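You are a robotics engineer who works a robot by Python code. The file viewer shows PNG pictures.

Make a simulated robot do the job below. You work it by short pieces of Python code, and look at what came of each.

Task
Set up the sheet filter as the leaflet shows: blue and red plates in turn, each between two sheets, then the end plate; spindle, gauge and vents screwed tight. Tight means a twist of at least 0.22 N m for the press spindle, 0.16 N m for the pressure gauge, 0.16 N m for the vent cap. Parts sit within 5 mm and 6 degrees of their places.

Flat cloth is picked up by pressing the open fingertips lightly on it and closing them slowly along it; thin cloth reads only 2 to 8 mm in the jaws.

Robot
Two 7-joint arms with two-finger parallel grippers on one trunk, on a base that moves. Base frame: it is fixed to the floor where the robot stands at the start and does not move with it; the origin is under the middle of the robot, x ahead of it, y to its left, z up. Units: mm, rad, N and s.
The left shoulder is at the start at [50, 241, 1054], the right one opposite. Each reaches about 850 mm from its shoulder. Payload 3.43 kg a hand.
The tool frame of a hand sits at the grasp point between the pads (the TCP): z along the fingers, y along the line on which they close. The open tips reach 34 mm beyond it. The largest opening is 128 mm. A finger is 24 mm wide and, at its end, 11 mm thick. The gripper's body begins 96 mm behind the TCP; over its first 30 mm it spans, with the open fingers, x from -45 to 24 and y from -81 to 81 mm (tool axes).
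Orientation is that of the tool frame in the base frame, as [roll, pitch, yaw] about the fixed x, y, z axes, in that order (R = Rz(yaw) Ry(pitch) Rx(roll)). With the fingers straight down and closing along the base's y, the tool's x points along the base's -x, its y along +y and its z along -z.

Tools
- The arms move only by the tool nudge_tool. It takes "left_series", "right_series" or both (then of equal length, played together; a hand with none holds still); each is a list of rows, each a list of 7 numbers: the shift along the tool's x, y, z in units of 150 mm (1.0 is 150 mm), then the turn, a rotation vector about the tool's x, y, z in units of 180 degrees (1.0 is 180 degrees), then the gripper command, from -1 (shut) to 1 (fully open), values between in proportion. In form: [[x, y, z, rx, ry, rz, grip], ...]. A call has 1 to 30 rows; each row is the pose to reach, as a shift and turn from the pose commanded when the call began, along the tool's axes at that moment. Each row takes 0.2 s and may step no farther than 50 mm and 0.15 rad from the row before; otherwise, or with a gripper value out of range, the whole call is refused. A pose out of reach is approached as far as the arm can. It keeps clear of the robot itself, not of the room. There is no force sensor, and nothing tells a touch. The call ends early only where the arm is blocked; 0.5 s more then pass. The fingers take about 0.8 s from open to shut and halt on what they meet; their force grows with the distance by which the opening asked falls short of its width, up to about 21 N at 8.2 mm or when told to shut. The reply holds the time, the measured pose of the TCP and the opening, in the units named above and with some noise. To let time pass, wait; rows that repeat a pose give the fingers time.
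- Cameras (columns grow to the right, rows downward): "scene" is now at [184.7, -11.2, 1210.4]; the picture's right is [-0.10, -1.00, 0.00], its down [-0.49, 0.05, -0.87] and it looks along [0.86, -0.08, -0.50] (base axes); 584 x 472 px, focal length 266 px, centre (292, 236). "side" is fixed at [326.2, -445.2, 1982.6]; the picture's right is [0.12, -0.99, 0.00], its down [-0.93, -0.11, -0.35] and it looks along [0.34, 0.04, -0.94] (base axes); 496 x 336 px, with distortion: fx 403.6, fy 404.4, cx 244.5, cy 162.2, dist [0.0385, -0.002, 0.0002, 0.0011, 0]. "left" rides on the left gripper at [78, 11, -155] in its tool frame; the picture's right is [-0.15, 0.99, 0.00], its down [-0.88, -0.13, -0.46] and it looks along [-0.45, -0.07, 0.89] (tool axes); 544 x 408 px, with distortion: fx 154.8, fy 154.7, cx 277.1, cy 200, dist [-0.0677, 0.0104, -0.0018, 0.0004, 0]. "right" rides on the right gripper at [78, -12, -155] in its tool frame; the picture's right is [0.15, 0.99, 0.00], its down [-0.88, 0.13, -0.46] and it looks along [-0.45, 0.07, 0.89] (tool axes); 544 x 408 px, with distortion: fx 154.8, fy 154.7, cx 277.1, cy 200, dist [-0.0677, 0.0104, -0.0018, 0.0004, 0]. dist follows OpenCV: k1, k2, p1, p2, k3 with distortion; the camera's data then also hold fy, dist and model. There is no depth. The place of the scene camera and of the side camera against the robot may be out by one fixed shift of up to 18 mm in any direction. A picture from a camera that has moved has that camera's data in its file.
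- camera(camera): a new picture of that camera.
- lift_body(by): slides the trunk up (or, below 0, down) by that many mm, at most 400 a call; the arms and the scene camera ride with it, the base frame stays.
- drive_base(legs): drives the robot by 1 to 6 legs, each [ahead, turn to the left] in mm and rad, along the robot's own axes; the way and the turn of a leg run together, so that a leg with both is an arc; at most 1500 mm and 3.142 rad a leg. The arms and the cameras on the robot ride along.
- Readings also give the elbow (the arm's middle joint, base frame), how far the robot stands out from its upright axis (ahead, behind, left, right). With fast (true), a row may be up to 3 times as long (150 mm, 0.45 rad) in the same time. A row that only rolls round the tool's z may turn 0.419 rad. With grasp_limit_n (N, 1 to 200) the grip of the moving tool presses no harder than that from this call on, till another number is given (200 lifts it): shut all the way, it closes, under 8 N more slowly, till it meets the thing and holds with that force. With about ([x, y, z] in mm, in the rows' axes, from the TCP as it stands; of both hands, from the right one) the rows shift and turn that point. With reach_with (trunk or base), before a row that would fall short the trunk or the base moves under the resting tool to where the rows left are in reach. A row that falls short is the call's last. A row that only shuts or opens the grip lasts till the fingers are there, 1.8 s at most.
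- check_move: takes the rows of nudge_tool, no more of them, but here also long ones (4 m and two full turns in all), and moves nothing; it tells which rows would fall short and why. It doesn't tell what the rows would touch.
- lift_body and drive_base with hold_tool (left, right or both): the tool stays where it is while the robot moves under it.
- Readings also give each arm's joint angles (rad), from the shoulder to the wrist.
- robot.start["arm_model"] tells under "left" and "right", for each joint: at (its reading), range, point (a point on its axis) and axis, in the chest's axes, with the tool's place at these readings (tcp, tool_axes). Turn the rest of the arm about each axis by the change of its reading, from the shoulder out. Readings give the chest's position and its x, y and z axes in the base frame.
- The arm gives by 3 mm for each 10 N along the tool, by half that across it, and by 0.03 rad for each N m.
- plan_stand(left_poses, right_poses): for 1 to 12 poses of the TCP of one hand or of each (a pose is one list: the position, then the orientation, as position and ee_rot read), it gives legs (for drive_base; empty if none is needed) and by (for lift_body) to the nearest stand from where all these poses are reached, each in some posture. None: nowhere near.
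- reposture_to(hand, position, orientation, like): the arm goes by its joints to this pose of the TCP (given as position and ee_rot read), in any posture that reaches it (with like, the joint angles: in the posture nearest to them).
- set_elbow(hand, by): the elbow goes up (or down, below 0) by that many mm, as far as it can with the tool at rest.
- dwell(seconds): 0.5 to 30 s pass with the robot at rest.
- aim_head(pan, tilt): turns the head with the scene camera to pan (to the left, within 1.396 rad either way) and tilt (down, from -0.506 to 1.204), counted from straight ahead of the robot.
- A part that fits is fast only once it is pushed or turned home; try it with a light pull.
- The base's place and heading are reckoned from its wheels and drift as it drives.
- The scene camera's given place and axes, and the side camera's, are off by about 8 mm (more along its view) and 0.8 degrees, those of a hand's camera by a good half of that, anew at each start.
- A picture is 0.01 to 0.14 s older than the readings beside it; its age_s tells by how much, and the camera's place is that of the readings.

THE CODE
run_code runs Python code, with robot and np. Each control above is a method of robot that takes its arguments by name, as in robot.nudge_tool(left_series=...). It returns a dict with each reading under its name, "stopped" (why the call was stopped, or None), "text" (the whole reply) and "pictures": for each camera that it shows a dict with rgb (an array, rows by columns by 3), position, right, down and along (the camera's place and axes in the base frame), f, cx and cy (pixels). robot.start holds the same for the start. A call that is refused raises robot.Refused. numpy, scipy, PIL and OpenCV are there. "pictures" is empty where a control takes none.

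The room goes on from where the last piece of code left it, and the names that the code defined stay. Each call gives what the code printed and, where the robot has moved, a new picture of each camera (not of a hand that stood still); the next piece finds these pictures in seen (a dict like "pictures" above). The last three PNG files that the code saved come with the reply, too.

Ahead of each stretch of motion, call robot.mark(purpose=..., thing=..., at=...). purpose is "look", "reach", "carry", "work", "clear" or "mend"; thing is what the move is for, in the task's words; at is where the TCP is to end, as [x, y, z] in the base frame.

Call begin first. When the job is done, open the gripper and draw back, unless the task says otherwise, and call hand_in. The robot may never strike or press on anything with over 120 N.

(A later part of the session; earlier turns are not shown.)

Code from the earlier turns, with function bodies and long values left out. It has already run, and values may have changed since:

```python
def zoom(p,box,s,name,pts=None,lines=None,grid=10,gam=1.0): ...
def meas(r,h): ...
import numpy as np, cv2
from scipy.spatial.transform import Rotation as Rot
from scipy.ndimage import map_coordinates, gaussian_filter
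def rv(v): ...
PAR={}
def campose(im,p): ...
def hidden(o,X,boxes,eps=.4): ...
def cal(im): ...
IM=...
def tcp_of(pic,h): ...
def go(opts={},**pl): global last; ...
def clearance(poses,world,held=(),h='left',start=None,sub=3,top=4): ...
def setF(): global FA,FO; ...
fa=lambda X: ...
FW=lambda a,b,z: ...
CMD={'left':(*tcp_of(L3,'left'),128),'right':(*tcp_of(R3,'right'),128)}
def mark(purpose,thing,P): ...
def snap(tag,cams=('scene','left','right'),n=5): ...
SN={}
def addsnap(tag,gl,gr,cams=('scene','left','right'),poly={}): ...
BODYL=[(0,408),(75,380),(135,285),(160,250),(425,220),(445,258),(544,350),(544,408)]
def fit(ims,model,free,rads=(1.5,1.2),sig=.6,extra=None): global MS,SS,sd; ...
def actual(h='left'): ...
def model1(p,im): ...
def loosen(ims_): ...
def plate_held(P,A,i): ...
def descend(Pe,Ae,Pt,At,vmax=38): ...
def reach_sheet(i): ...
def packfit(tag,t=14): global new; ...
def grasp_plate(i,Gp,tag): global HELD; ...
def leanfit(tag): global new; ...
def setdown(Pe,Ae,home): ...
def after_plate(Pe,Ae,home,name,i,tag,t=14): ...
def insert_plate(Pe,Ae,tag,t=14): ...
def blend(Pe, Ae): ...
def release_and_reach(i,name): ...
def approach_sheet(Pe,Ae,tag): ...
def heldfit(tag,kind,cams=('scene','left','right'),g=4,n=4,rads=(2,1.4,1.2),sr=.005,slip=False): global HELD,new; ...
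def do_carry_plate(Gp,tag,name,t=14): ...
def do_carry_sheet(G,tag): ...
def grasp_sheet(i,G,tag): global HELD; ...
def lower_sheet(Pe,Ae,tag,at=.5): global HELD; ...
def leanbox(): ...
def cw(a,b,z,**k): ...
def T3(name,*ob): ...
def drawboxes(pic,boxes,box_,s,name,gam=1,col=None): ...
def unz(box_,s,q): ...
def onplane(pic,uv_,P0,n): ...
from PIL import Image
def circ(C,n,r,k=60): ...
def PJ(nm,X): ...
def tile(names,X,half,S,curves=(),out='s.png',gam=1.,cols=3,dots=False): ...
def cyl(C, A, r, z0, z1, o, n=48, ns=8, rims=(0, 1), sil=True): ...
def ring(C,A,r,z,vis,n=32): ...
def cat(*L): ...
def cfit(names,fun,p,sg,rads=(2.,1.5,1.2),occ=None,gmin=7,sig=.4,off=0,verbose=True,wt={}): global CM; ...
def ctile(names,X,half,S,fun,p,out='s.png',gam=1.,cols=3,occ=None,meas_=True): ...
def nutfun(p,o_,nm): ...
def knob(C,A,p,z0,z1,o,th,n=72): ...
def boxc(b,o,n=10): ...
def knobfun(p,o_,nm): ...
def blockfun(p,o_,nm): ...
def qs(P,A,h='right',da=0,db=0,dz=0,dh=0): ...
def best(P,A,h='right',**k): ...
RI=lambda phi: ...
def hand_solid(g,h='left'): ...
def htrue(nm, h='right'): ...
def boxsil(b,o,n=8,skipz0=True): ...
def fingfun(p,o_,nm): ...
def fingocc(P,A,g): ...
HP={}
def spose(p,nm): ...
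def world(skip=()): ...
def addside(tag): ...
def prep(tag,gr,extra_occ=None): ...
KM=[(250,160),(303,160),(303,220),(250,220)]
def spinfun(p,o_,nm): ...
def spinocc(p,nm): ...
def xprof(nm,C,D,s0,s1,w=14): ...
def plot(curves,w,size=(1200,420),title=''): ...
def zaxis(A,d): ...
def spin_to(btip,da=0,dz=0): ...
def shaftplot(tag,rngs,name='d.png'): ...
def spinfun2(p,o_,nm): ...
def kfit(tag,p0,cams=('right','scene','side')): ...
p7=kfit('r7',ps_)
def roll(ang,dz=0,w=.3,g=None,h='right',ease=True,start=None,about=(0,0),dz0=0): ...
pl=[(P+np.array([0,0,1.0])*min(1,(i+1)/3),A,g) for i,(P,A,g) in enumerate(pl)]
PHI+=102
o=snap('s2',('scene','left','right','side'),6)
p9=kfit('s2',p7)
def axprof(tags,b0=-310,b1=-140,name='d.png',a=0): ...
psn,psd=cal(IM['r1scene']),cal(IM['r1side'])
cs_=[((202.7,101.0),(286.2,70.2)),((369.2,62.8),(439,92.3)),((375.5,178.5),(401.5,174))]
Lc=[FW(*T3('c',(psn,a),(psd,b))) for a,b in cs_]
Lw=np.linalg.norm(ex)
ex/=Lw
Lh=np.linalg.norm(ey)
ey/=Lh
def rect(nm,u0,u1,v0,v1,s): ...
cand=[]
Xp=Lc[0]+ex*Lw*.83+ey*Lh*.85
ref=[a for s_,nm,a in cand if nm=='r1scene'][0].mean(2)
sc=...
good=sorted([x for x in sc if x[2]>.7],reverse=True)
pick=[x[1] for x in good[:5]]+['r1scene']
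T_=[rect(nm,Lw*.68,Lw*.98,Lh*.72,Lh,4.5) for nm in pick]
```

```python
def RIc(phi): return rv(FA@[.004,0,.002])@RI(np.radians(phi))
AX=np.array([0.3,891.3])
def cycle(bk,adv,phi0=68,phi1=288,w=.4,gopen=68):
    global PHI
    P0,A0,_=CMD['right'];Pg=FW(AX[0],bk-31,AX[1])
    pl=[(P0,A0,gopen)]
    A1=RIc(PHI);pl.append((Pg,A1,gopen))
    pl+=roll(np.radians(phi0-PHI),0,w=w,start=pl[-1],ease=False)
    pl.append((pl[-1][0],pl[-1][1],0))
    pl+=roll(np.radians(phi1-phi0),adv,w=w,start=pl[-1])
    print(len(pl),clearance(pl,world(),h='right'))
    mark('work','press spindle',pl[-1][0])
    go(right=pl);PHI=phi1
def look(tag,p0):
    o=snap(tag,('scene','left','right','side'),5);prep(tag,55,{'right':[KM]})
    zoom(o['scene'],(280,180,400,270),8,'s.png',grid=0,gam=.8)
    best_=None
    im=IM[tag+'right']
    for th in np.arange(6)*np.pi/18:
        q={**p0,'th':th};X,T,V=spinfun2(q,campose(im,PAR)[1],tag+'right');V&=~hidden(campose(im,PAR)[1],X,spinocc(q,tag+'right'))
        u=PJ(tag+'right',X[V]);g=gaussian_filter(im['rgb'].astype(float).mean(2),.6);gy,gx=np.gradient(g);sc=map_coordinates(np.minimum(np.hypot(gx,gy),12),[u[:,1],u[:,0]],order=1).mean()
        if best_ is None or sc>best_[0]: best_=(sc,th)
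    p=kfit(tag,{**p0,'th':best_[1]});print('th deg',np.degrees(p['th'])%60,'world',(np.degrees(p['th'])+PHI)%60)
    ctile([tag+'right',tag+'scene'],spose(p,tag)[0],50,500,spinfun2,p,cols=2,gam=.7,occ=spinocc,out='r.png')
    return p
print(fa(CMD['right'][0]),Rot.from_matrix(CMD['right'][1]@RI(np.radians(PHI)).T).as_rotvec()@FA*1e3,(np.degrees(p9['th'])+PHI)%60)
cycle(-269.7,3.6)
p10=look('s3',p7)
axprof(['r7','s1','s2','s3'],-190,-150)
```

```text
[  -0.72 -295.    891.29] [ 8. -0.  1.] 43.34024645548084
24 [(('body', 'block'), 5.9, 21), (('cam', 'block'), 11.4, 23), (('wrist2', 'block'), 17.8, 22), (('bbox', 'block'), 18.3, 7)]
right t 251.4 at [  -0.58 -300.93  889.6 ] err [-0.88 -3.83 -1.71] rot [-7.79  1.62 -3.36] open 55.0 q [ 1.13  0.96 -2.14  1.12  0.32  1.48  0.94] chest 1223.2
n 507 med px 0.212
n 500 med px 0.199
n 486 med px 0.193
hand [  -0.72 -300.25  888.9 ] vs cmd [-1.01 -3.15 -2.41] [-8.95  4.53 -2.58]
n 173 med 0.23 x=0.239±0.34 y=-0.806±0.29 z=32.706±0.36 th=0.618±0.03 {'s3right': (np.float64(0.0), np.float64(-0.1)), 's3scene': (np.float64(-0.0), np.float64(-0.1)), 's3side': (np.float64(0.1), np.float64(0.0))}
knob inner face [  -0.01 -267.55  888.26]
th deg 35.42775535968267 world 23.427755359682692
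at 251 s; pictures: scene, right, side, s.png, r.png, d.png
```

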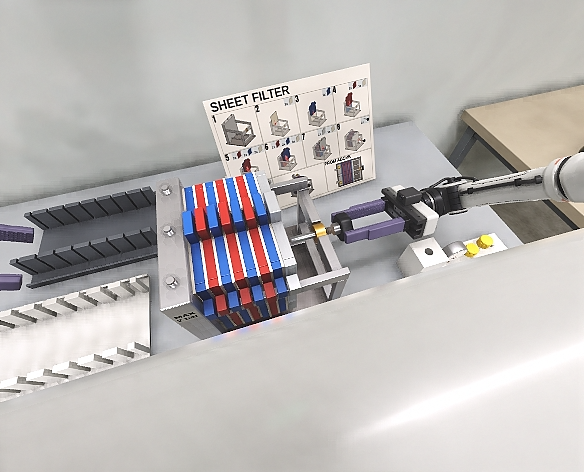

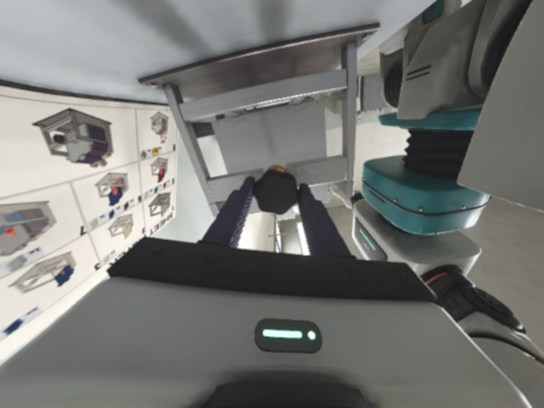

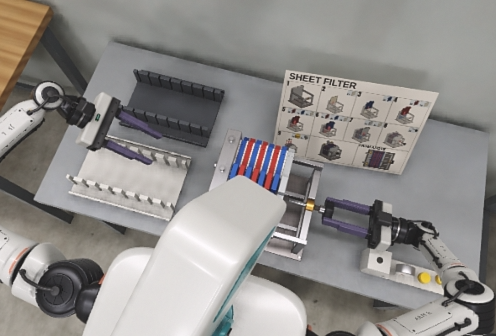

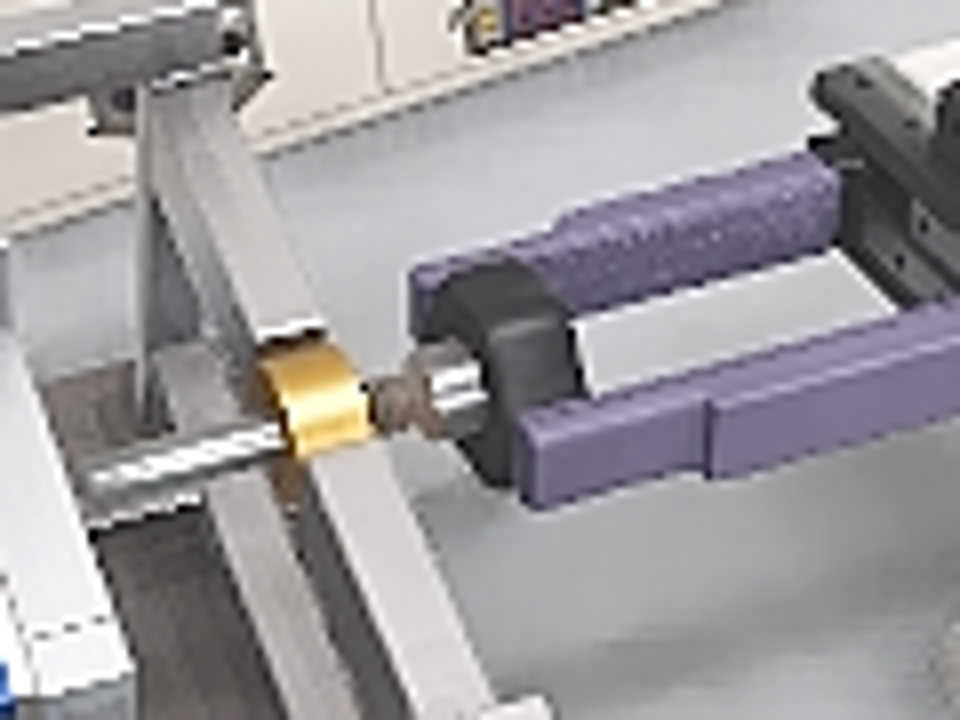

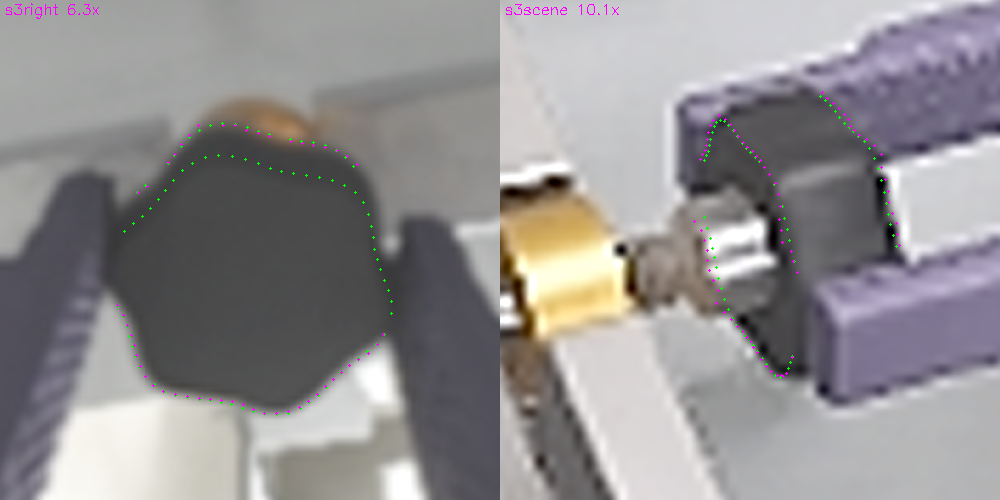

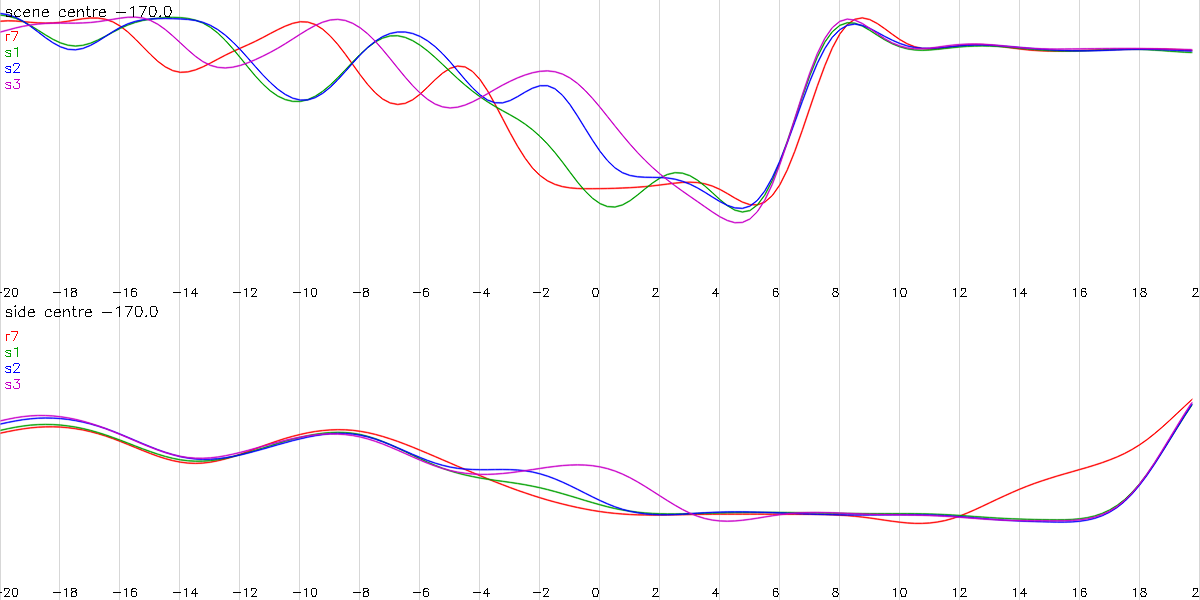

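```python
AX=np.array([0.0,890.0])
def RIc(phi): return rv(FA@[.007,0,.002])@RI(np.radians(phi))
BK=-267.5;TH=23.4;pp=p10;k_=4
def nextcycle(tag,phi0=68,phi1=288):
    global BK,TH,pp
    d=4*(phi1-phi0)/360
    cycle(BK-.7,d+.8,phi0,phi1);pp=look(tag,p7)
    b=fa(spose(pp,tag)[0])[1];th=(np.degrees(pp['th'])+PHI)%60;slip=(TH+phi1-phi0-th+30)%60-30
    print(tag,'advance',round(b-BK,2),'slip mod 60',round(slip,1));ok=abs(b-BK-d)<1.1 and abs(slip)<6
    BK=b;TH=th;return ok
for tag in('s4','s5','s6'):
    if not nextcycle(tag): break
```

```text
24 [(('body', 'block'), 4.5, 21), (('cam', 'block'), 11.1, 23), (('wrist2', 'block'), 15.9, 22), (('bbox', 'block'), 16.8, 14)]
right t 258.2 at [  -0.43 -299.39  890.1 ] err [-0.43 -3.43  0.08] rot [-4.87  4.64 -4.28] open 53.7 q [ 1.12  0.96 -2.13  1.12  0.32  1.48  0.94] chest 1222.7
n 504 med px 0.211
n 498 med px 0.202
n 481 med px 0.191
hand [  -0.01 -300.09  888.83] vs cmd [-0.01 -4.13 -1.2 ] [-5.29  4.82 -4.52]
n 180 med 0.2 x=1.146±0.36 y=-0.467±0.31 z=34.236±0.37 th=0.251±0.03 {'s4right': (np.float64(0.0), np.float64(-0.0)), 's4scene': (np.float64(-0.1), np.float64(-0.0)), 's4side': (np.float64(0.0), np.float64(0.0))}
knob inner face [   0.16 -265.85  887.65]
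th deg 14.357609992012135 world 2.357609992012158
s4 advance 1.65 slip mod 60 1.0
24 [(('body', 'block'), 4.5, 21), (('cam', 'block'), 11.1, 23), (('wrist2', 'block'), 14.3, 22), (('bbox', 'block'), 16.8, 14)]
right t 264.4 at [  -1.05 -297.46  889.6 ] err [-1.05 -3.16 -0.42] rot [-1.12  3.59 -7.88] open 55.4 q [ 1.12  0.95 -2.14  1.12  0.33  1.48  0.93] chest 1223.9
n 508 med px 0.225
n 499 med px 0.201
n 476 med px 0.191
hand [  -1.14 -298.05  889.33] vs cmd [-1.14 -3.75 -0.69] [-3.07  3.34 -3.99]
n 224 med 0.26 x=0.783±0.33 y=-1.058±0.29 z=35.463±0.34 th=-0.051±0.03 {'s5right': (np.float64(0.0), np.float64(-0.1)), 's5scene': (np.float64(-0.0), np.float64(-0.1)), 's5side': (np.float64(0.0), np.float64(-0.0))}
knob inner face [  -0.31 -262.59  888.4 ]
th deg 57.05916686655332 world 45.05916686655331
s5 advance 3.26 slip mod 60 -2.7
24 [(('body', 'block'), 4.5, 21), (('cam', 'block'), 11.1, 23), (('wrist2', 'block'), 11.4, 22), (('bbox', 'block'), 16.8, 14)]
right t 270.6 at [  -0.35 -294.31  891.  ] err [-0.35 -3.27  0.98] rot [-2.13 -0.39 -8.74] open 55.2 q [ 1.11  0.96 -2.1   1.13  0.3   1.47  0.94] chest 1224.2
n 518 med px 0.249
n 495 med px 0.208
n 477 med px 0.197
hand [  -1.13 -295.58  889.94] vs cmd [-1.13 -4.54 -0.09] [-2.81  2.72 -7.61]
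n 207 med 0.19 x=1.112±0.34 y=-0.854±0.28 z=35.256±0.34 th=0.635±0.03 {'s6right': (np.float64(0.0), np.float64(-0.0)), 's6scene': (np.float64(0.0), np.float64(-0.0)), 's6side': (np.float64(-0.0), np.float64(-0.1))}
knob inner face [  -0.47 -260.33  888.76]
th deg 36.37770103579187 world 24.37770103579186
s6 advance 2.26 slip mod 60 0.7
at 271 s; pictures: scene, right, side, s.png, r.png
```

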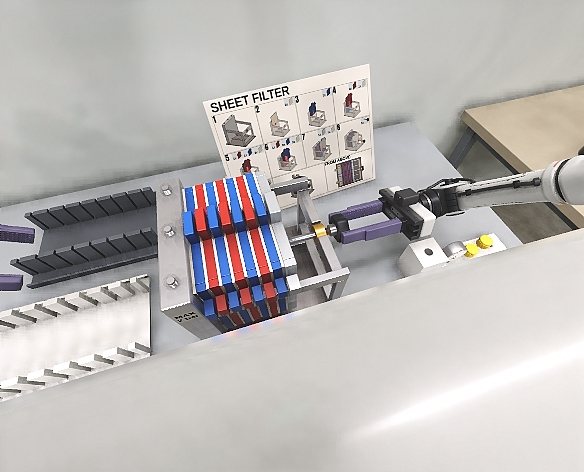

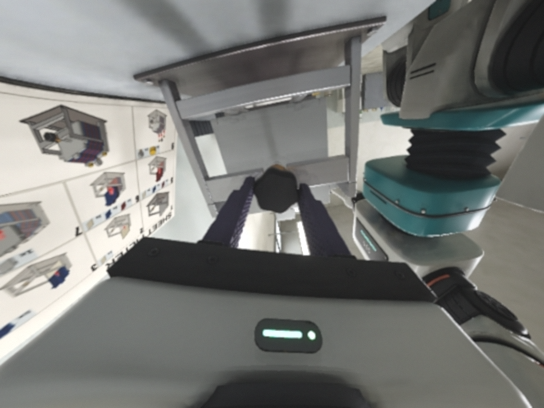

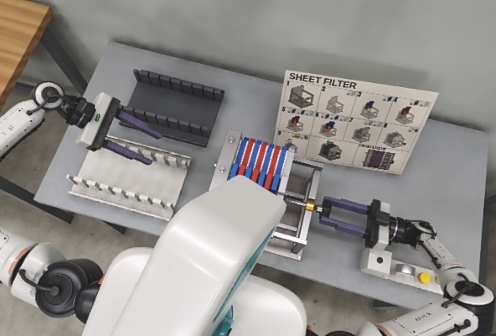

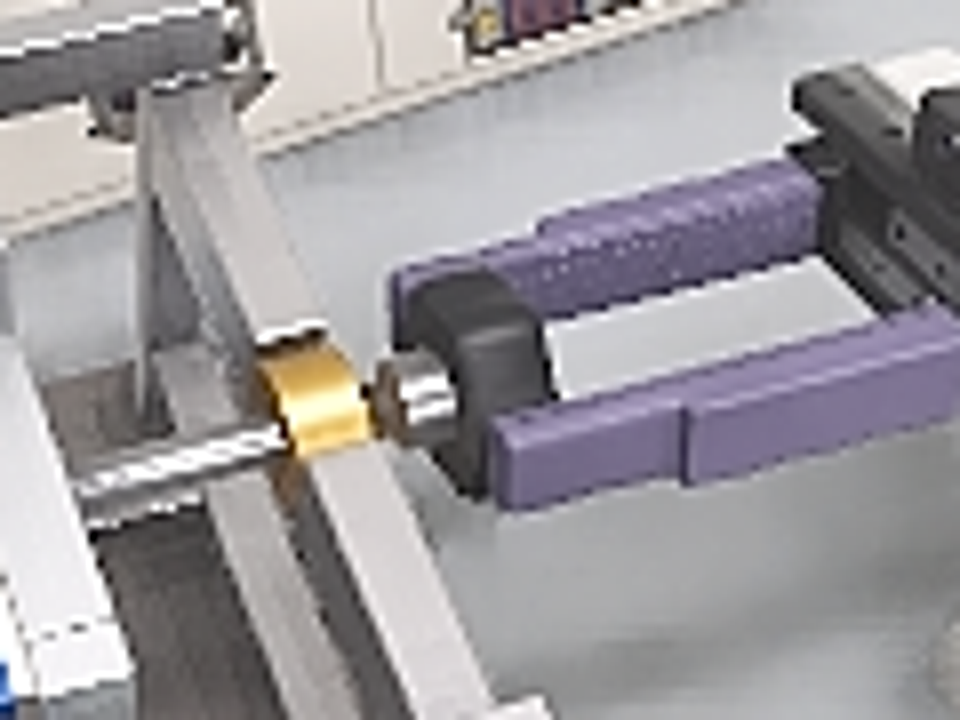

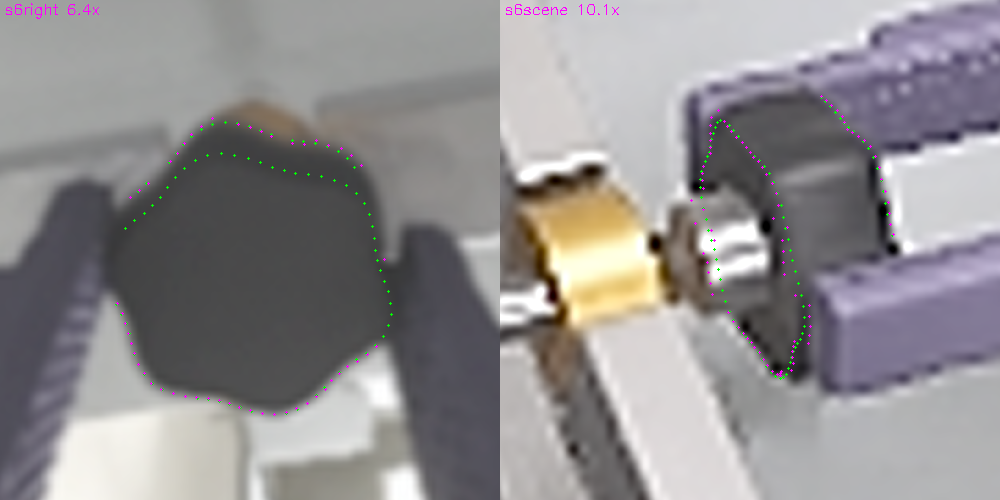

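```python
def nextcycle(tag,phi0=68,phi1=288,w=.4):
    global BK,TH,pp
    d=4*(phi1-phi0)/360
    cycle(BK+1.5,d+.4,phi0,phi1,w=w);pp=look(tag,{**p7,'z':33})
    b=fa(spose(pp,tag)[0])[1];th=(np.degrees(pp['th'])+PHI)%60;slip=(TH+phi1-phi0-th+30)%60-30
    print(tag,'advance',round(b-BK,2),'slip mod 60',round(slip,1));ok=abs(b-BK-d)<1.1 and abs(slip)<6
    BK=b;TH=th;return ok
AX=np.array([0.3,890.0])
for tag in('s7','s8','s9'):
    if not nextcycle(tag): break
zoom(SN[tag]['pics']['side'],(280,185,345,230),12,'d.png',grid=0)
```

```text
24 [(('body', 'block'), 4.8, 21), (('wrist2', 'block'), 8.0, 22), (('cam', 'block'), 11.1, 0), (('bbox', 'block'), 17.0, 14)]
right t 276.8 at [  -0.41 -289.05  889.2 ] err [-0.7  -2.07 -0.82] rot [-2.67  4.62 -4.63] open 54.0 q [ 1.11  0.95 -2.11  1.14  0.31  1.46  0.94] chest 1224.2
n 507 med px 0.235
n 502 med px 0.211
n 473 med px 0.188
hand [  -1.68 -290.74  888.07] vs cmd [-1.98 -3.76 -1.95] [-2.69  7.23 -1.92]
n 161 med 0.24 x=0.428±0.36 y=-0.698±0.35 z=32.515±0.37 th=0.321±0.03 {'s7right': (np.float64(0.0), np.float64(-0.0)), 's7scene': (np.float64(0.0), np.float64(-0.0)), 's7side': (np.float64(-0.0), np.float64(-0.0))}
knob inner face [  -1.16 -258.22  887.59]
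th deg 18.41442465788306 world 6.414424657883046
s7 advance 2.11 slip mod 60 -2.0
24 [(('body', 'block'), 4.8, 21), (('wrist2', 'block'), 6.6, 22), (('cam', 'block'), 11.4, 23), (('tip', 'nut'), 15.3, 23)]
right t 283.2 at [  -0.01 -287.16  889.9 ] err [-0.3  -2.28 -0.12] rot [-2.06  3.61 -4.73] open 55.2 q [ 1.12  0.95 -2.12  1.15  0.32  1.45  0.94] chest 1224.1
n 535 med px 0.26
n 526 med px 0.213
n 512 med px 0.198
hand [  -1.21 -288.3   893.71] vs cmd [-1.5  -3.42  3.69] [ 2.19  2.27 -3.07]
n 201 med 0.23 x=0.549±0.34 y=-0.697±0.32 z=34.188±0.36 th=0.977±0.03 {'s8right': (np.float64(-0.0), np.float64(0.1)), 's8scene': (np.float64(-0.1), np.float64(0.2)), 's8side': (np.float64(0.1), np.float64(-0.0))}
knob inner face [  -0.68 -254.11  893.29]
th deg 55.964331723179505 world 43.9643317231795
s8 advance 4.11 slip mod 60 2.5
at 283 s; pictures: scene, right, side, s.png, r.png, d.png
```

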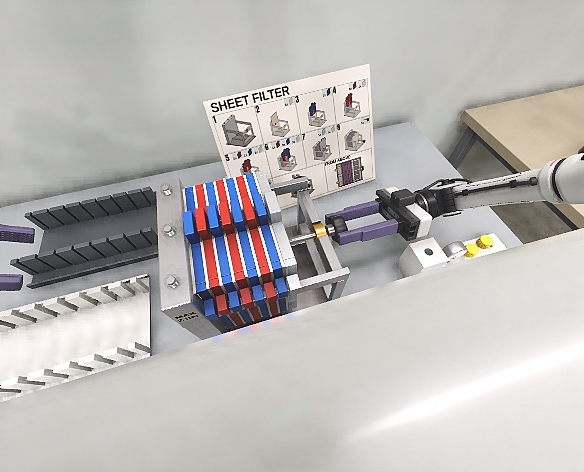

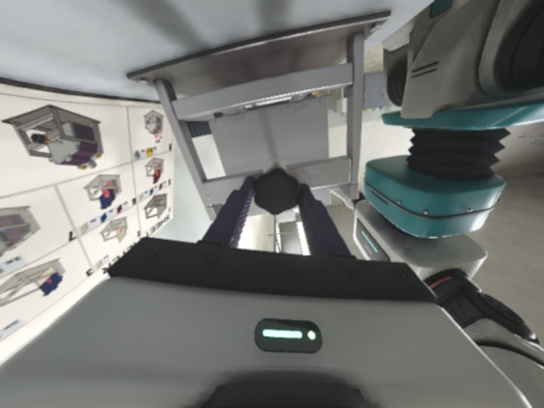

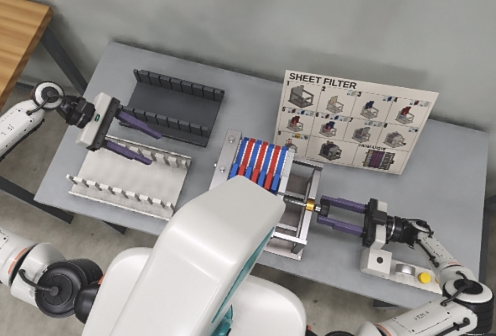

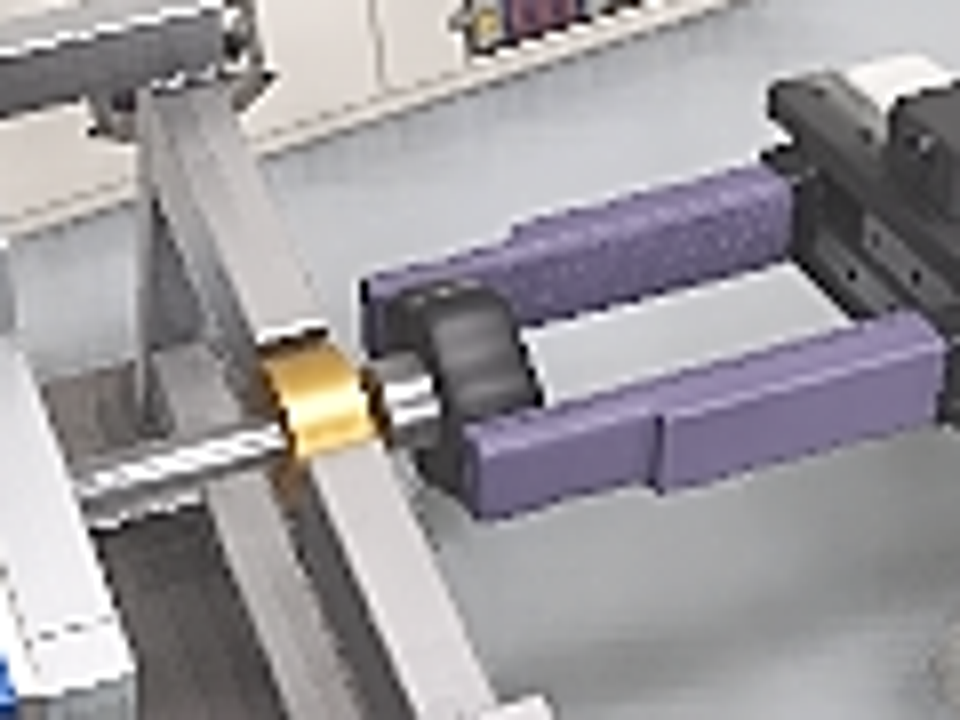

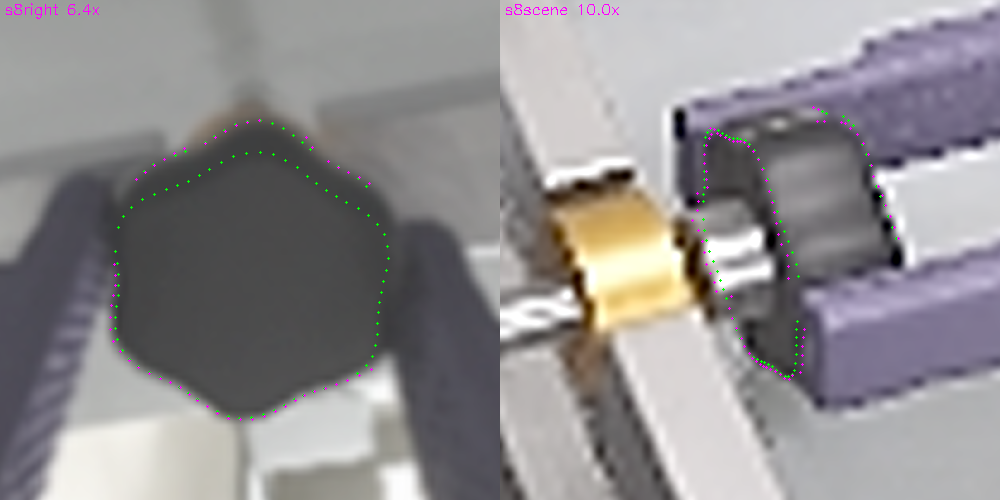

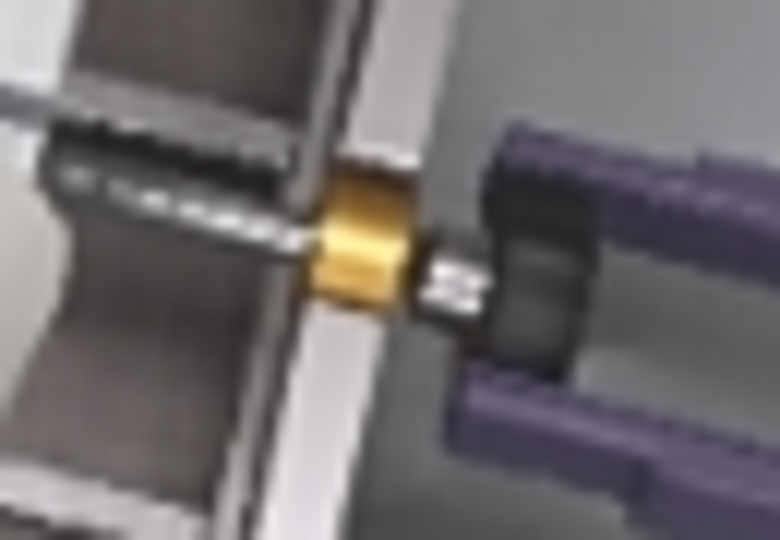

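```python
BK=-255.5
def look(tag,p0):
    o=snap(tag,('scene','left','right','side'),5)
    ims=addsnap(tag,62,55,poly={'left':[BODYL]});fit(ims[:2],model1,loosen(ims[:2]),rads=(1.5,1.2));addside(tag);HP[tag]=htrue(tag+'right')
    zoom(o['scene'],(280,180,400,270),8,'s.png',grid=0,gam=.8)
    best_=None;im=IM[tag+'right']
    for th in np.arange(6)*np.pi/18:
        q={**p0,'th':th};X,T,V=spinfun2(q,campose(im,PAR)[1],tag+'right');V&=~hidden(campose(im,PAR)[1],X,spinocc(q,tag+'right'))
        u=PJ(tag+'right',X[V]);g=gaussian_filter(im['rgb'].astype(float).mean(2),.6);gy,gx=np.gradient(g);sc=map_coordinates(np.minimum(np.hypot(gx,gy),12),[u[:,1],u[:,0]],order=1).mean()
        if best_ is None or sc>best_[0]: best_=(sc,th)
    p=cfit([tag+c for c in('right','scene','side')],spinfun2,{k:{**p0,'th':best_[1]}[k] for k in 'x y z rx ry th T r0 r1 rs L'.split()},dict(x=1.5,y=1,z=3,th=.15),occ=spinocc,off=.3)
    print('knob',fa(spose(p,tag)[0]),'th deg',np.degrees(p['th'])%60,'world',(np.degrees(p['th'])+PHI)%60)
    ctile([tag+'right',tag+'scene'],spose(p,tag)[0],50,500,spinfun2,p,cols=2,gam=.7,occ=spinocc,out='r.png')
    return p
for tag in('s9','t1'):
    if not nextcycle(tag): break
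zoom(SN[tag]['pics']['side'],(280,185,345,230),12,'d.png',grid=0)
```

```text
24 [(('body', 'block'), 4.8, 21), (('wrist2', 'block'), 5.2, 14), (('cam', 'block'), 11.4, 0), (('tip', 'nut'), 12.5, 23)]
right t 289.6 at [  -1.14 -284.61  890.2 ] err [-1.43 -2.45  0.18] rot [-4.28  0.64 -6.39] open 54.8 q [ 1.12  0.95 -2.12  1.17  0.31  1.44  0.94] chest 1222.1
n 447 med px 0.178
n 443 med px 0.191
n 176 med 0.18 x=0.430±0.48 y=-0.756±0.39 z=32.406±0.52 th=0.648±0.03 {'s9right': (np.float64(0.1), np.float64(-0.0)), 's9scene': (np.float64(-0.1), np.float64(-0.1)), 's9side': (np.float64(0.1), np.float64(0.0))}
knob [  -0.25 -252.94  888.77] th deg 37.14955775428529 world 25.149557754285297
s9 advance 2.56 slip mod 60 -1.2
24 [(('wrist2', 'block'), 4.0, 14), (('body', 'block'), 4.8, 21), (('tip', 'nut'), 10.0, 23), (('tip', 'cross'), 11.1, 23)]
right t 296.3 at [  -0.28 -283.05  890.7 ] err [-0.57 -3.45  0.68] rot [ -1.96 -11.4    1.2 ] open 55.3 q [ 1.1   0.94 -2.09  1.15  0.3   1.44  0.93] chest 1225.5
n 449 med px 0.182
n 439 med px 0.192
n 156 med 0.2 x=1.957±0.48 y=-0.567±0.39 z=30.170±0.52 th=0.489±0.03 {'t1right': (np.float64(0.0), np.float64(-0.1)), 't1scene': (np.float64(-0.1), np.float64(-0.0)), 't1side': (np.float64(0.1), np.float64(0.0))}
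knob [   0.01 -251.94  889.49] th deg 28.03049879658606 world 16.030498796586073
t1 advance 1.01 slip mod 60 -10.9
at 296 s; pictures: scene, right, side, s.png, r.png, d.png
```

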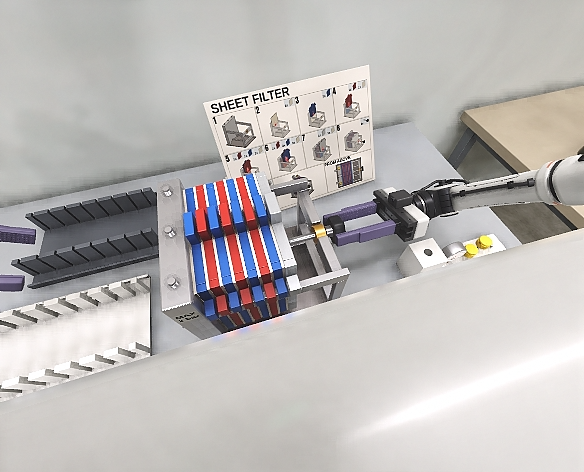

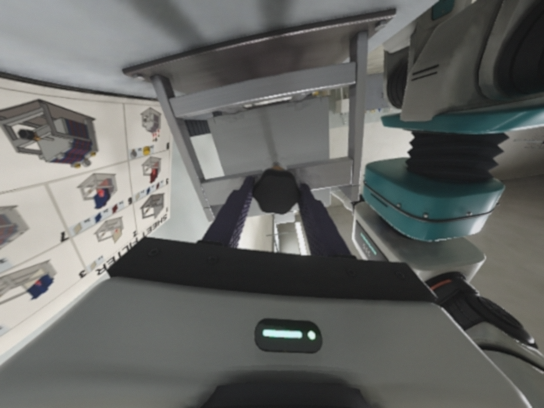

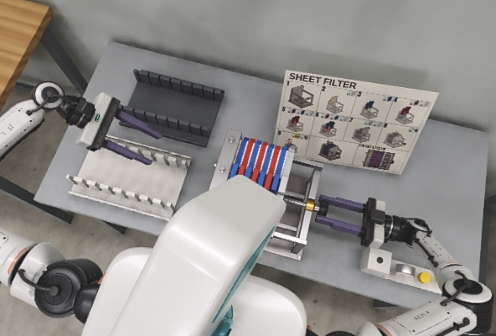

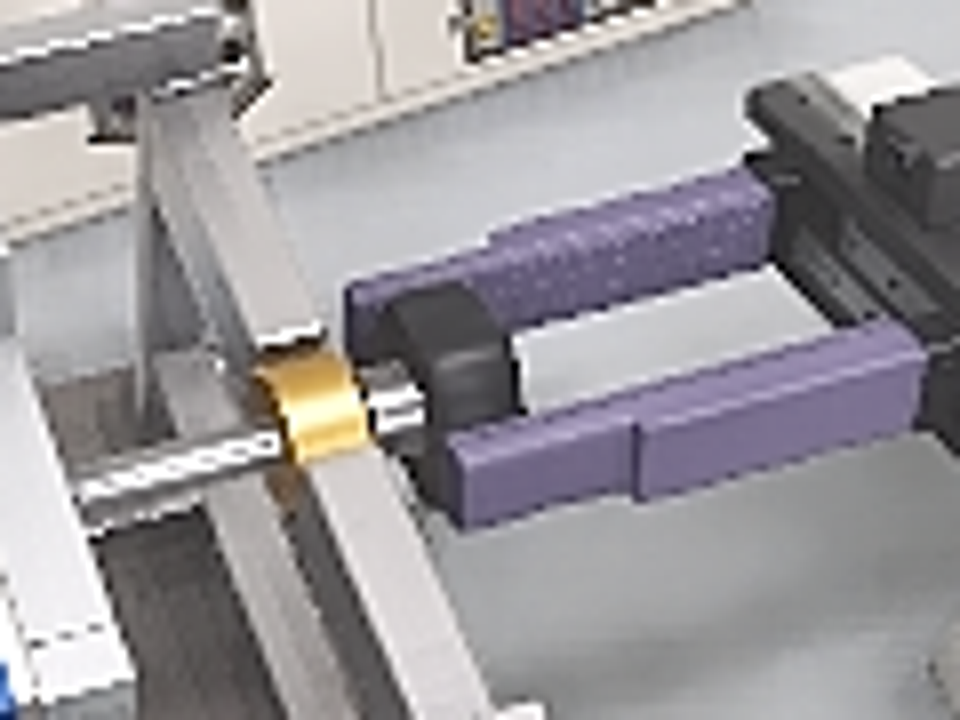

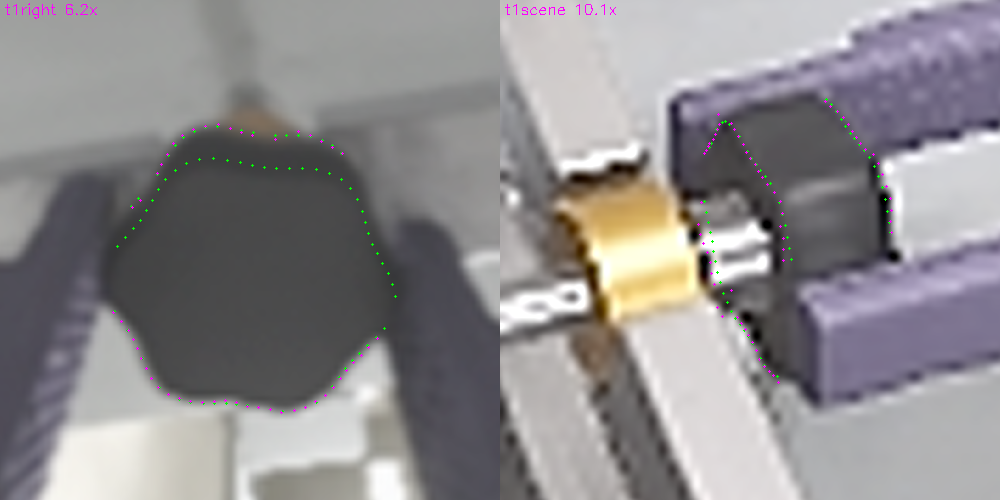

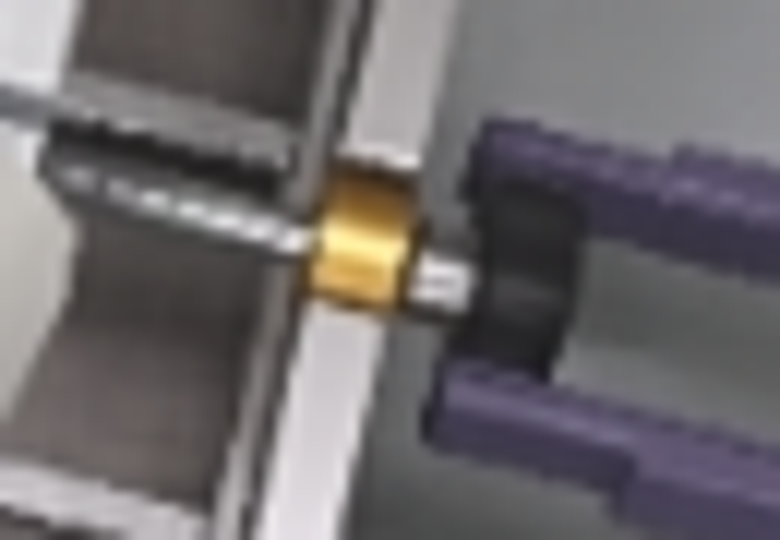

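```python
for tag in ['s2','s3','s4','s5','s6','s7','s8','s9','t1']:
    P,A=tcp_of(SN[tag]['pics']['right'],'right');Pc,Ac,_=SN[tag]['cmd']['right'];r=SN[tag]['r'];Pm,Am=meas(r,'right')
    print(tag,(P-Pc)@FA,Rot.from_matrix(A@Ac.T).as_rotvec()@FA*1e3,Rot.from_matrix(Am@Ac.T).as_rotvec()@FA*1e3,r['right_joint angles'])
for i in range(4):
    P,A=actual('right');print(Rot.from_matrix(A@CMD['right'][1].T).as_rotvec()@FA*1e3)
axprof(['s7','s8','s9','t1'],-280,-200,'d.png')
axprof(['s7','s8','s9','t1'],-180,-140,'s.png')
zoom(SN['t1']['pics']['right'],(170,70,370,200),5,'r.png',grid=0,gam=.8)
```

```text
s2 [-1.46 -5.7  -0.88] [-6.47 -4.1  -1.46] [-5.63 -6.65 -3.24] [1.124, 0.96, -2.124, 1.122, 0.311, 1.485, 0.833]
s3 [-1.28 -3.49 -1.93] [-8.12  5.08 -1.84] [-7.79  1.62 -3.36] [1.134, 0.956, -2.143, 1.122, 0.318, 1.484, 0.939]
s4 [-0.13 -4.52 -0.55] [-4.12  4.89 -4.21] [-4.87  4.64 -4.28] [1.124, 0.956, -2.129, 1.122, 0.316, 1.484, 0.942]
s5 [-1.19 -4.05  0.01] [-1.92  3.45 -3.8 ] [-1.12  3.59 -7.88] [1.124, 0.951, -2.136, 1.124, 0.326, 1.482, 0.934]
s6 [-1.25 -4.73  0.54] [-1.79  2.17 -7.54] [-2.13 -0.39 -8.74] [1.108, 0.958, -2.101, 1.134, 0.305, 1.466, 0.942]
s7 [-1.72 -3.93 -1.31] [-1.71  7.63 -2.21] [-2.67  4.62 -4.63] [1.112, 0.949, -2.108, 1.138, 0.309, 1.461, 0.944]
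s8 [-1.24 -2.68  1.12] [-1.84  3.47 -3.1 ] [-2.06  3.61 -4.73] [1.121, 0.948, -2.119, 1.148, 0.316, 1.452, 0.937]
s9 [-1.18 -3.2  -0.7 ] [-4.04  2.08 -3.74] [-4.28  0.64 -6.39] [1.124, 0.955, -2.115, 1.166, 0.312, 1.436, 0.937]
t1 [-0.08 -2.52  1.38] [ -2.57 -10.78   3.35] [ -1.96 -11.4    1.2 ] [1.105, 0.942, -2.093, 1.148, 0.302, 1.443, 0.93]
[ -2.57 -10.78   3.35]
[ -2.57 -10.78   3.35]
[ -2.57 -10.78   3.35]
[ -2.57 -10.78   3.35]
at 296 s; pictures: d.png, s.png, r.png
```

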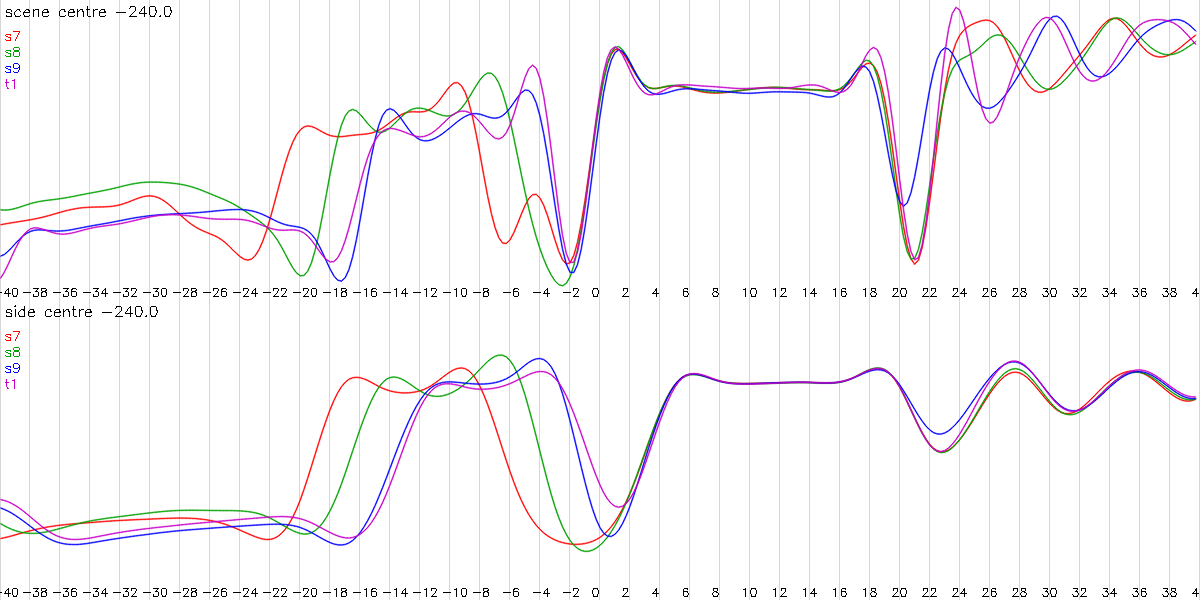

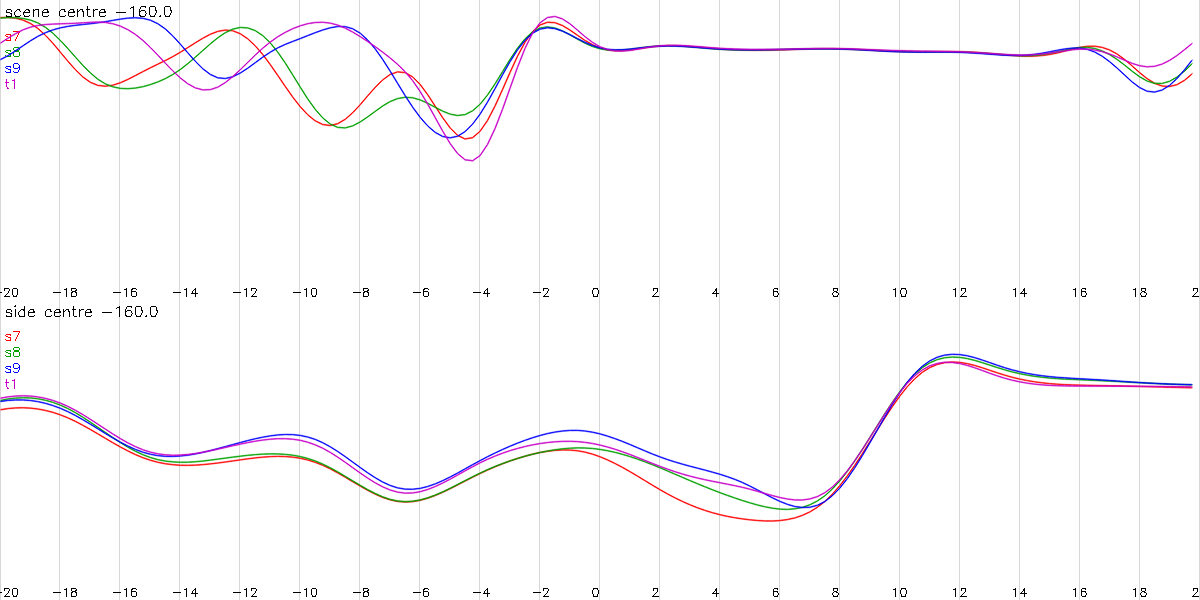

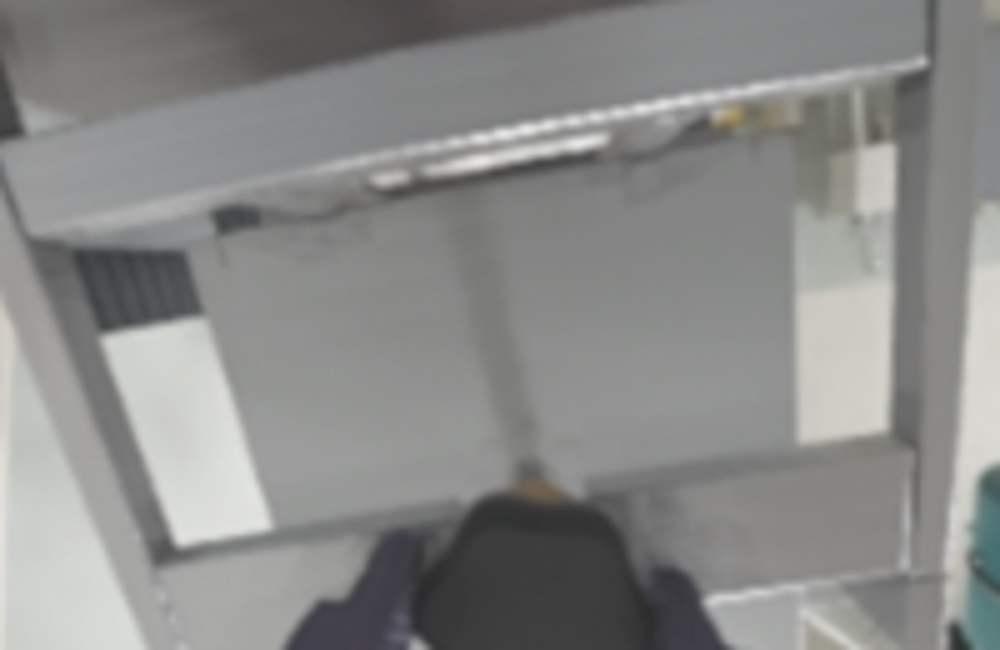

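```python
vn=['r0scene','r4scene','r5scene','r0right','r2right','r3right','r4right','a6left','r1side']
tile(vn,FW(-75,-625,760),60,420,[],out='s.png',gam=1.3)
tile(vn,FW(-80,-533,785),50,420,[],out='r.png',gam=1.3)
tile(['r1scene','r1left','a6left','C0','C3','r1right'],FW(0,19.5,1006),25,420,[],out='d.png',gam=1.3)
```

```text
at 296 s; pictures: s.png, r.png, d.png
```

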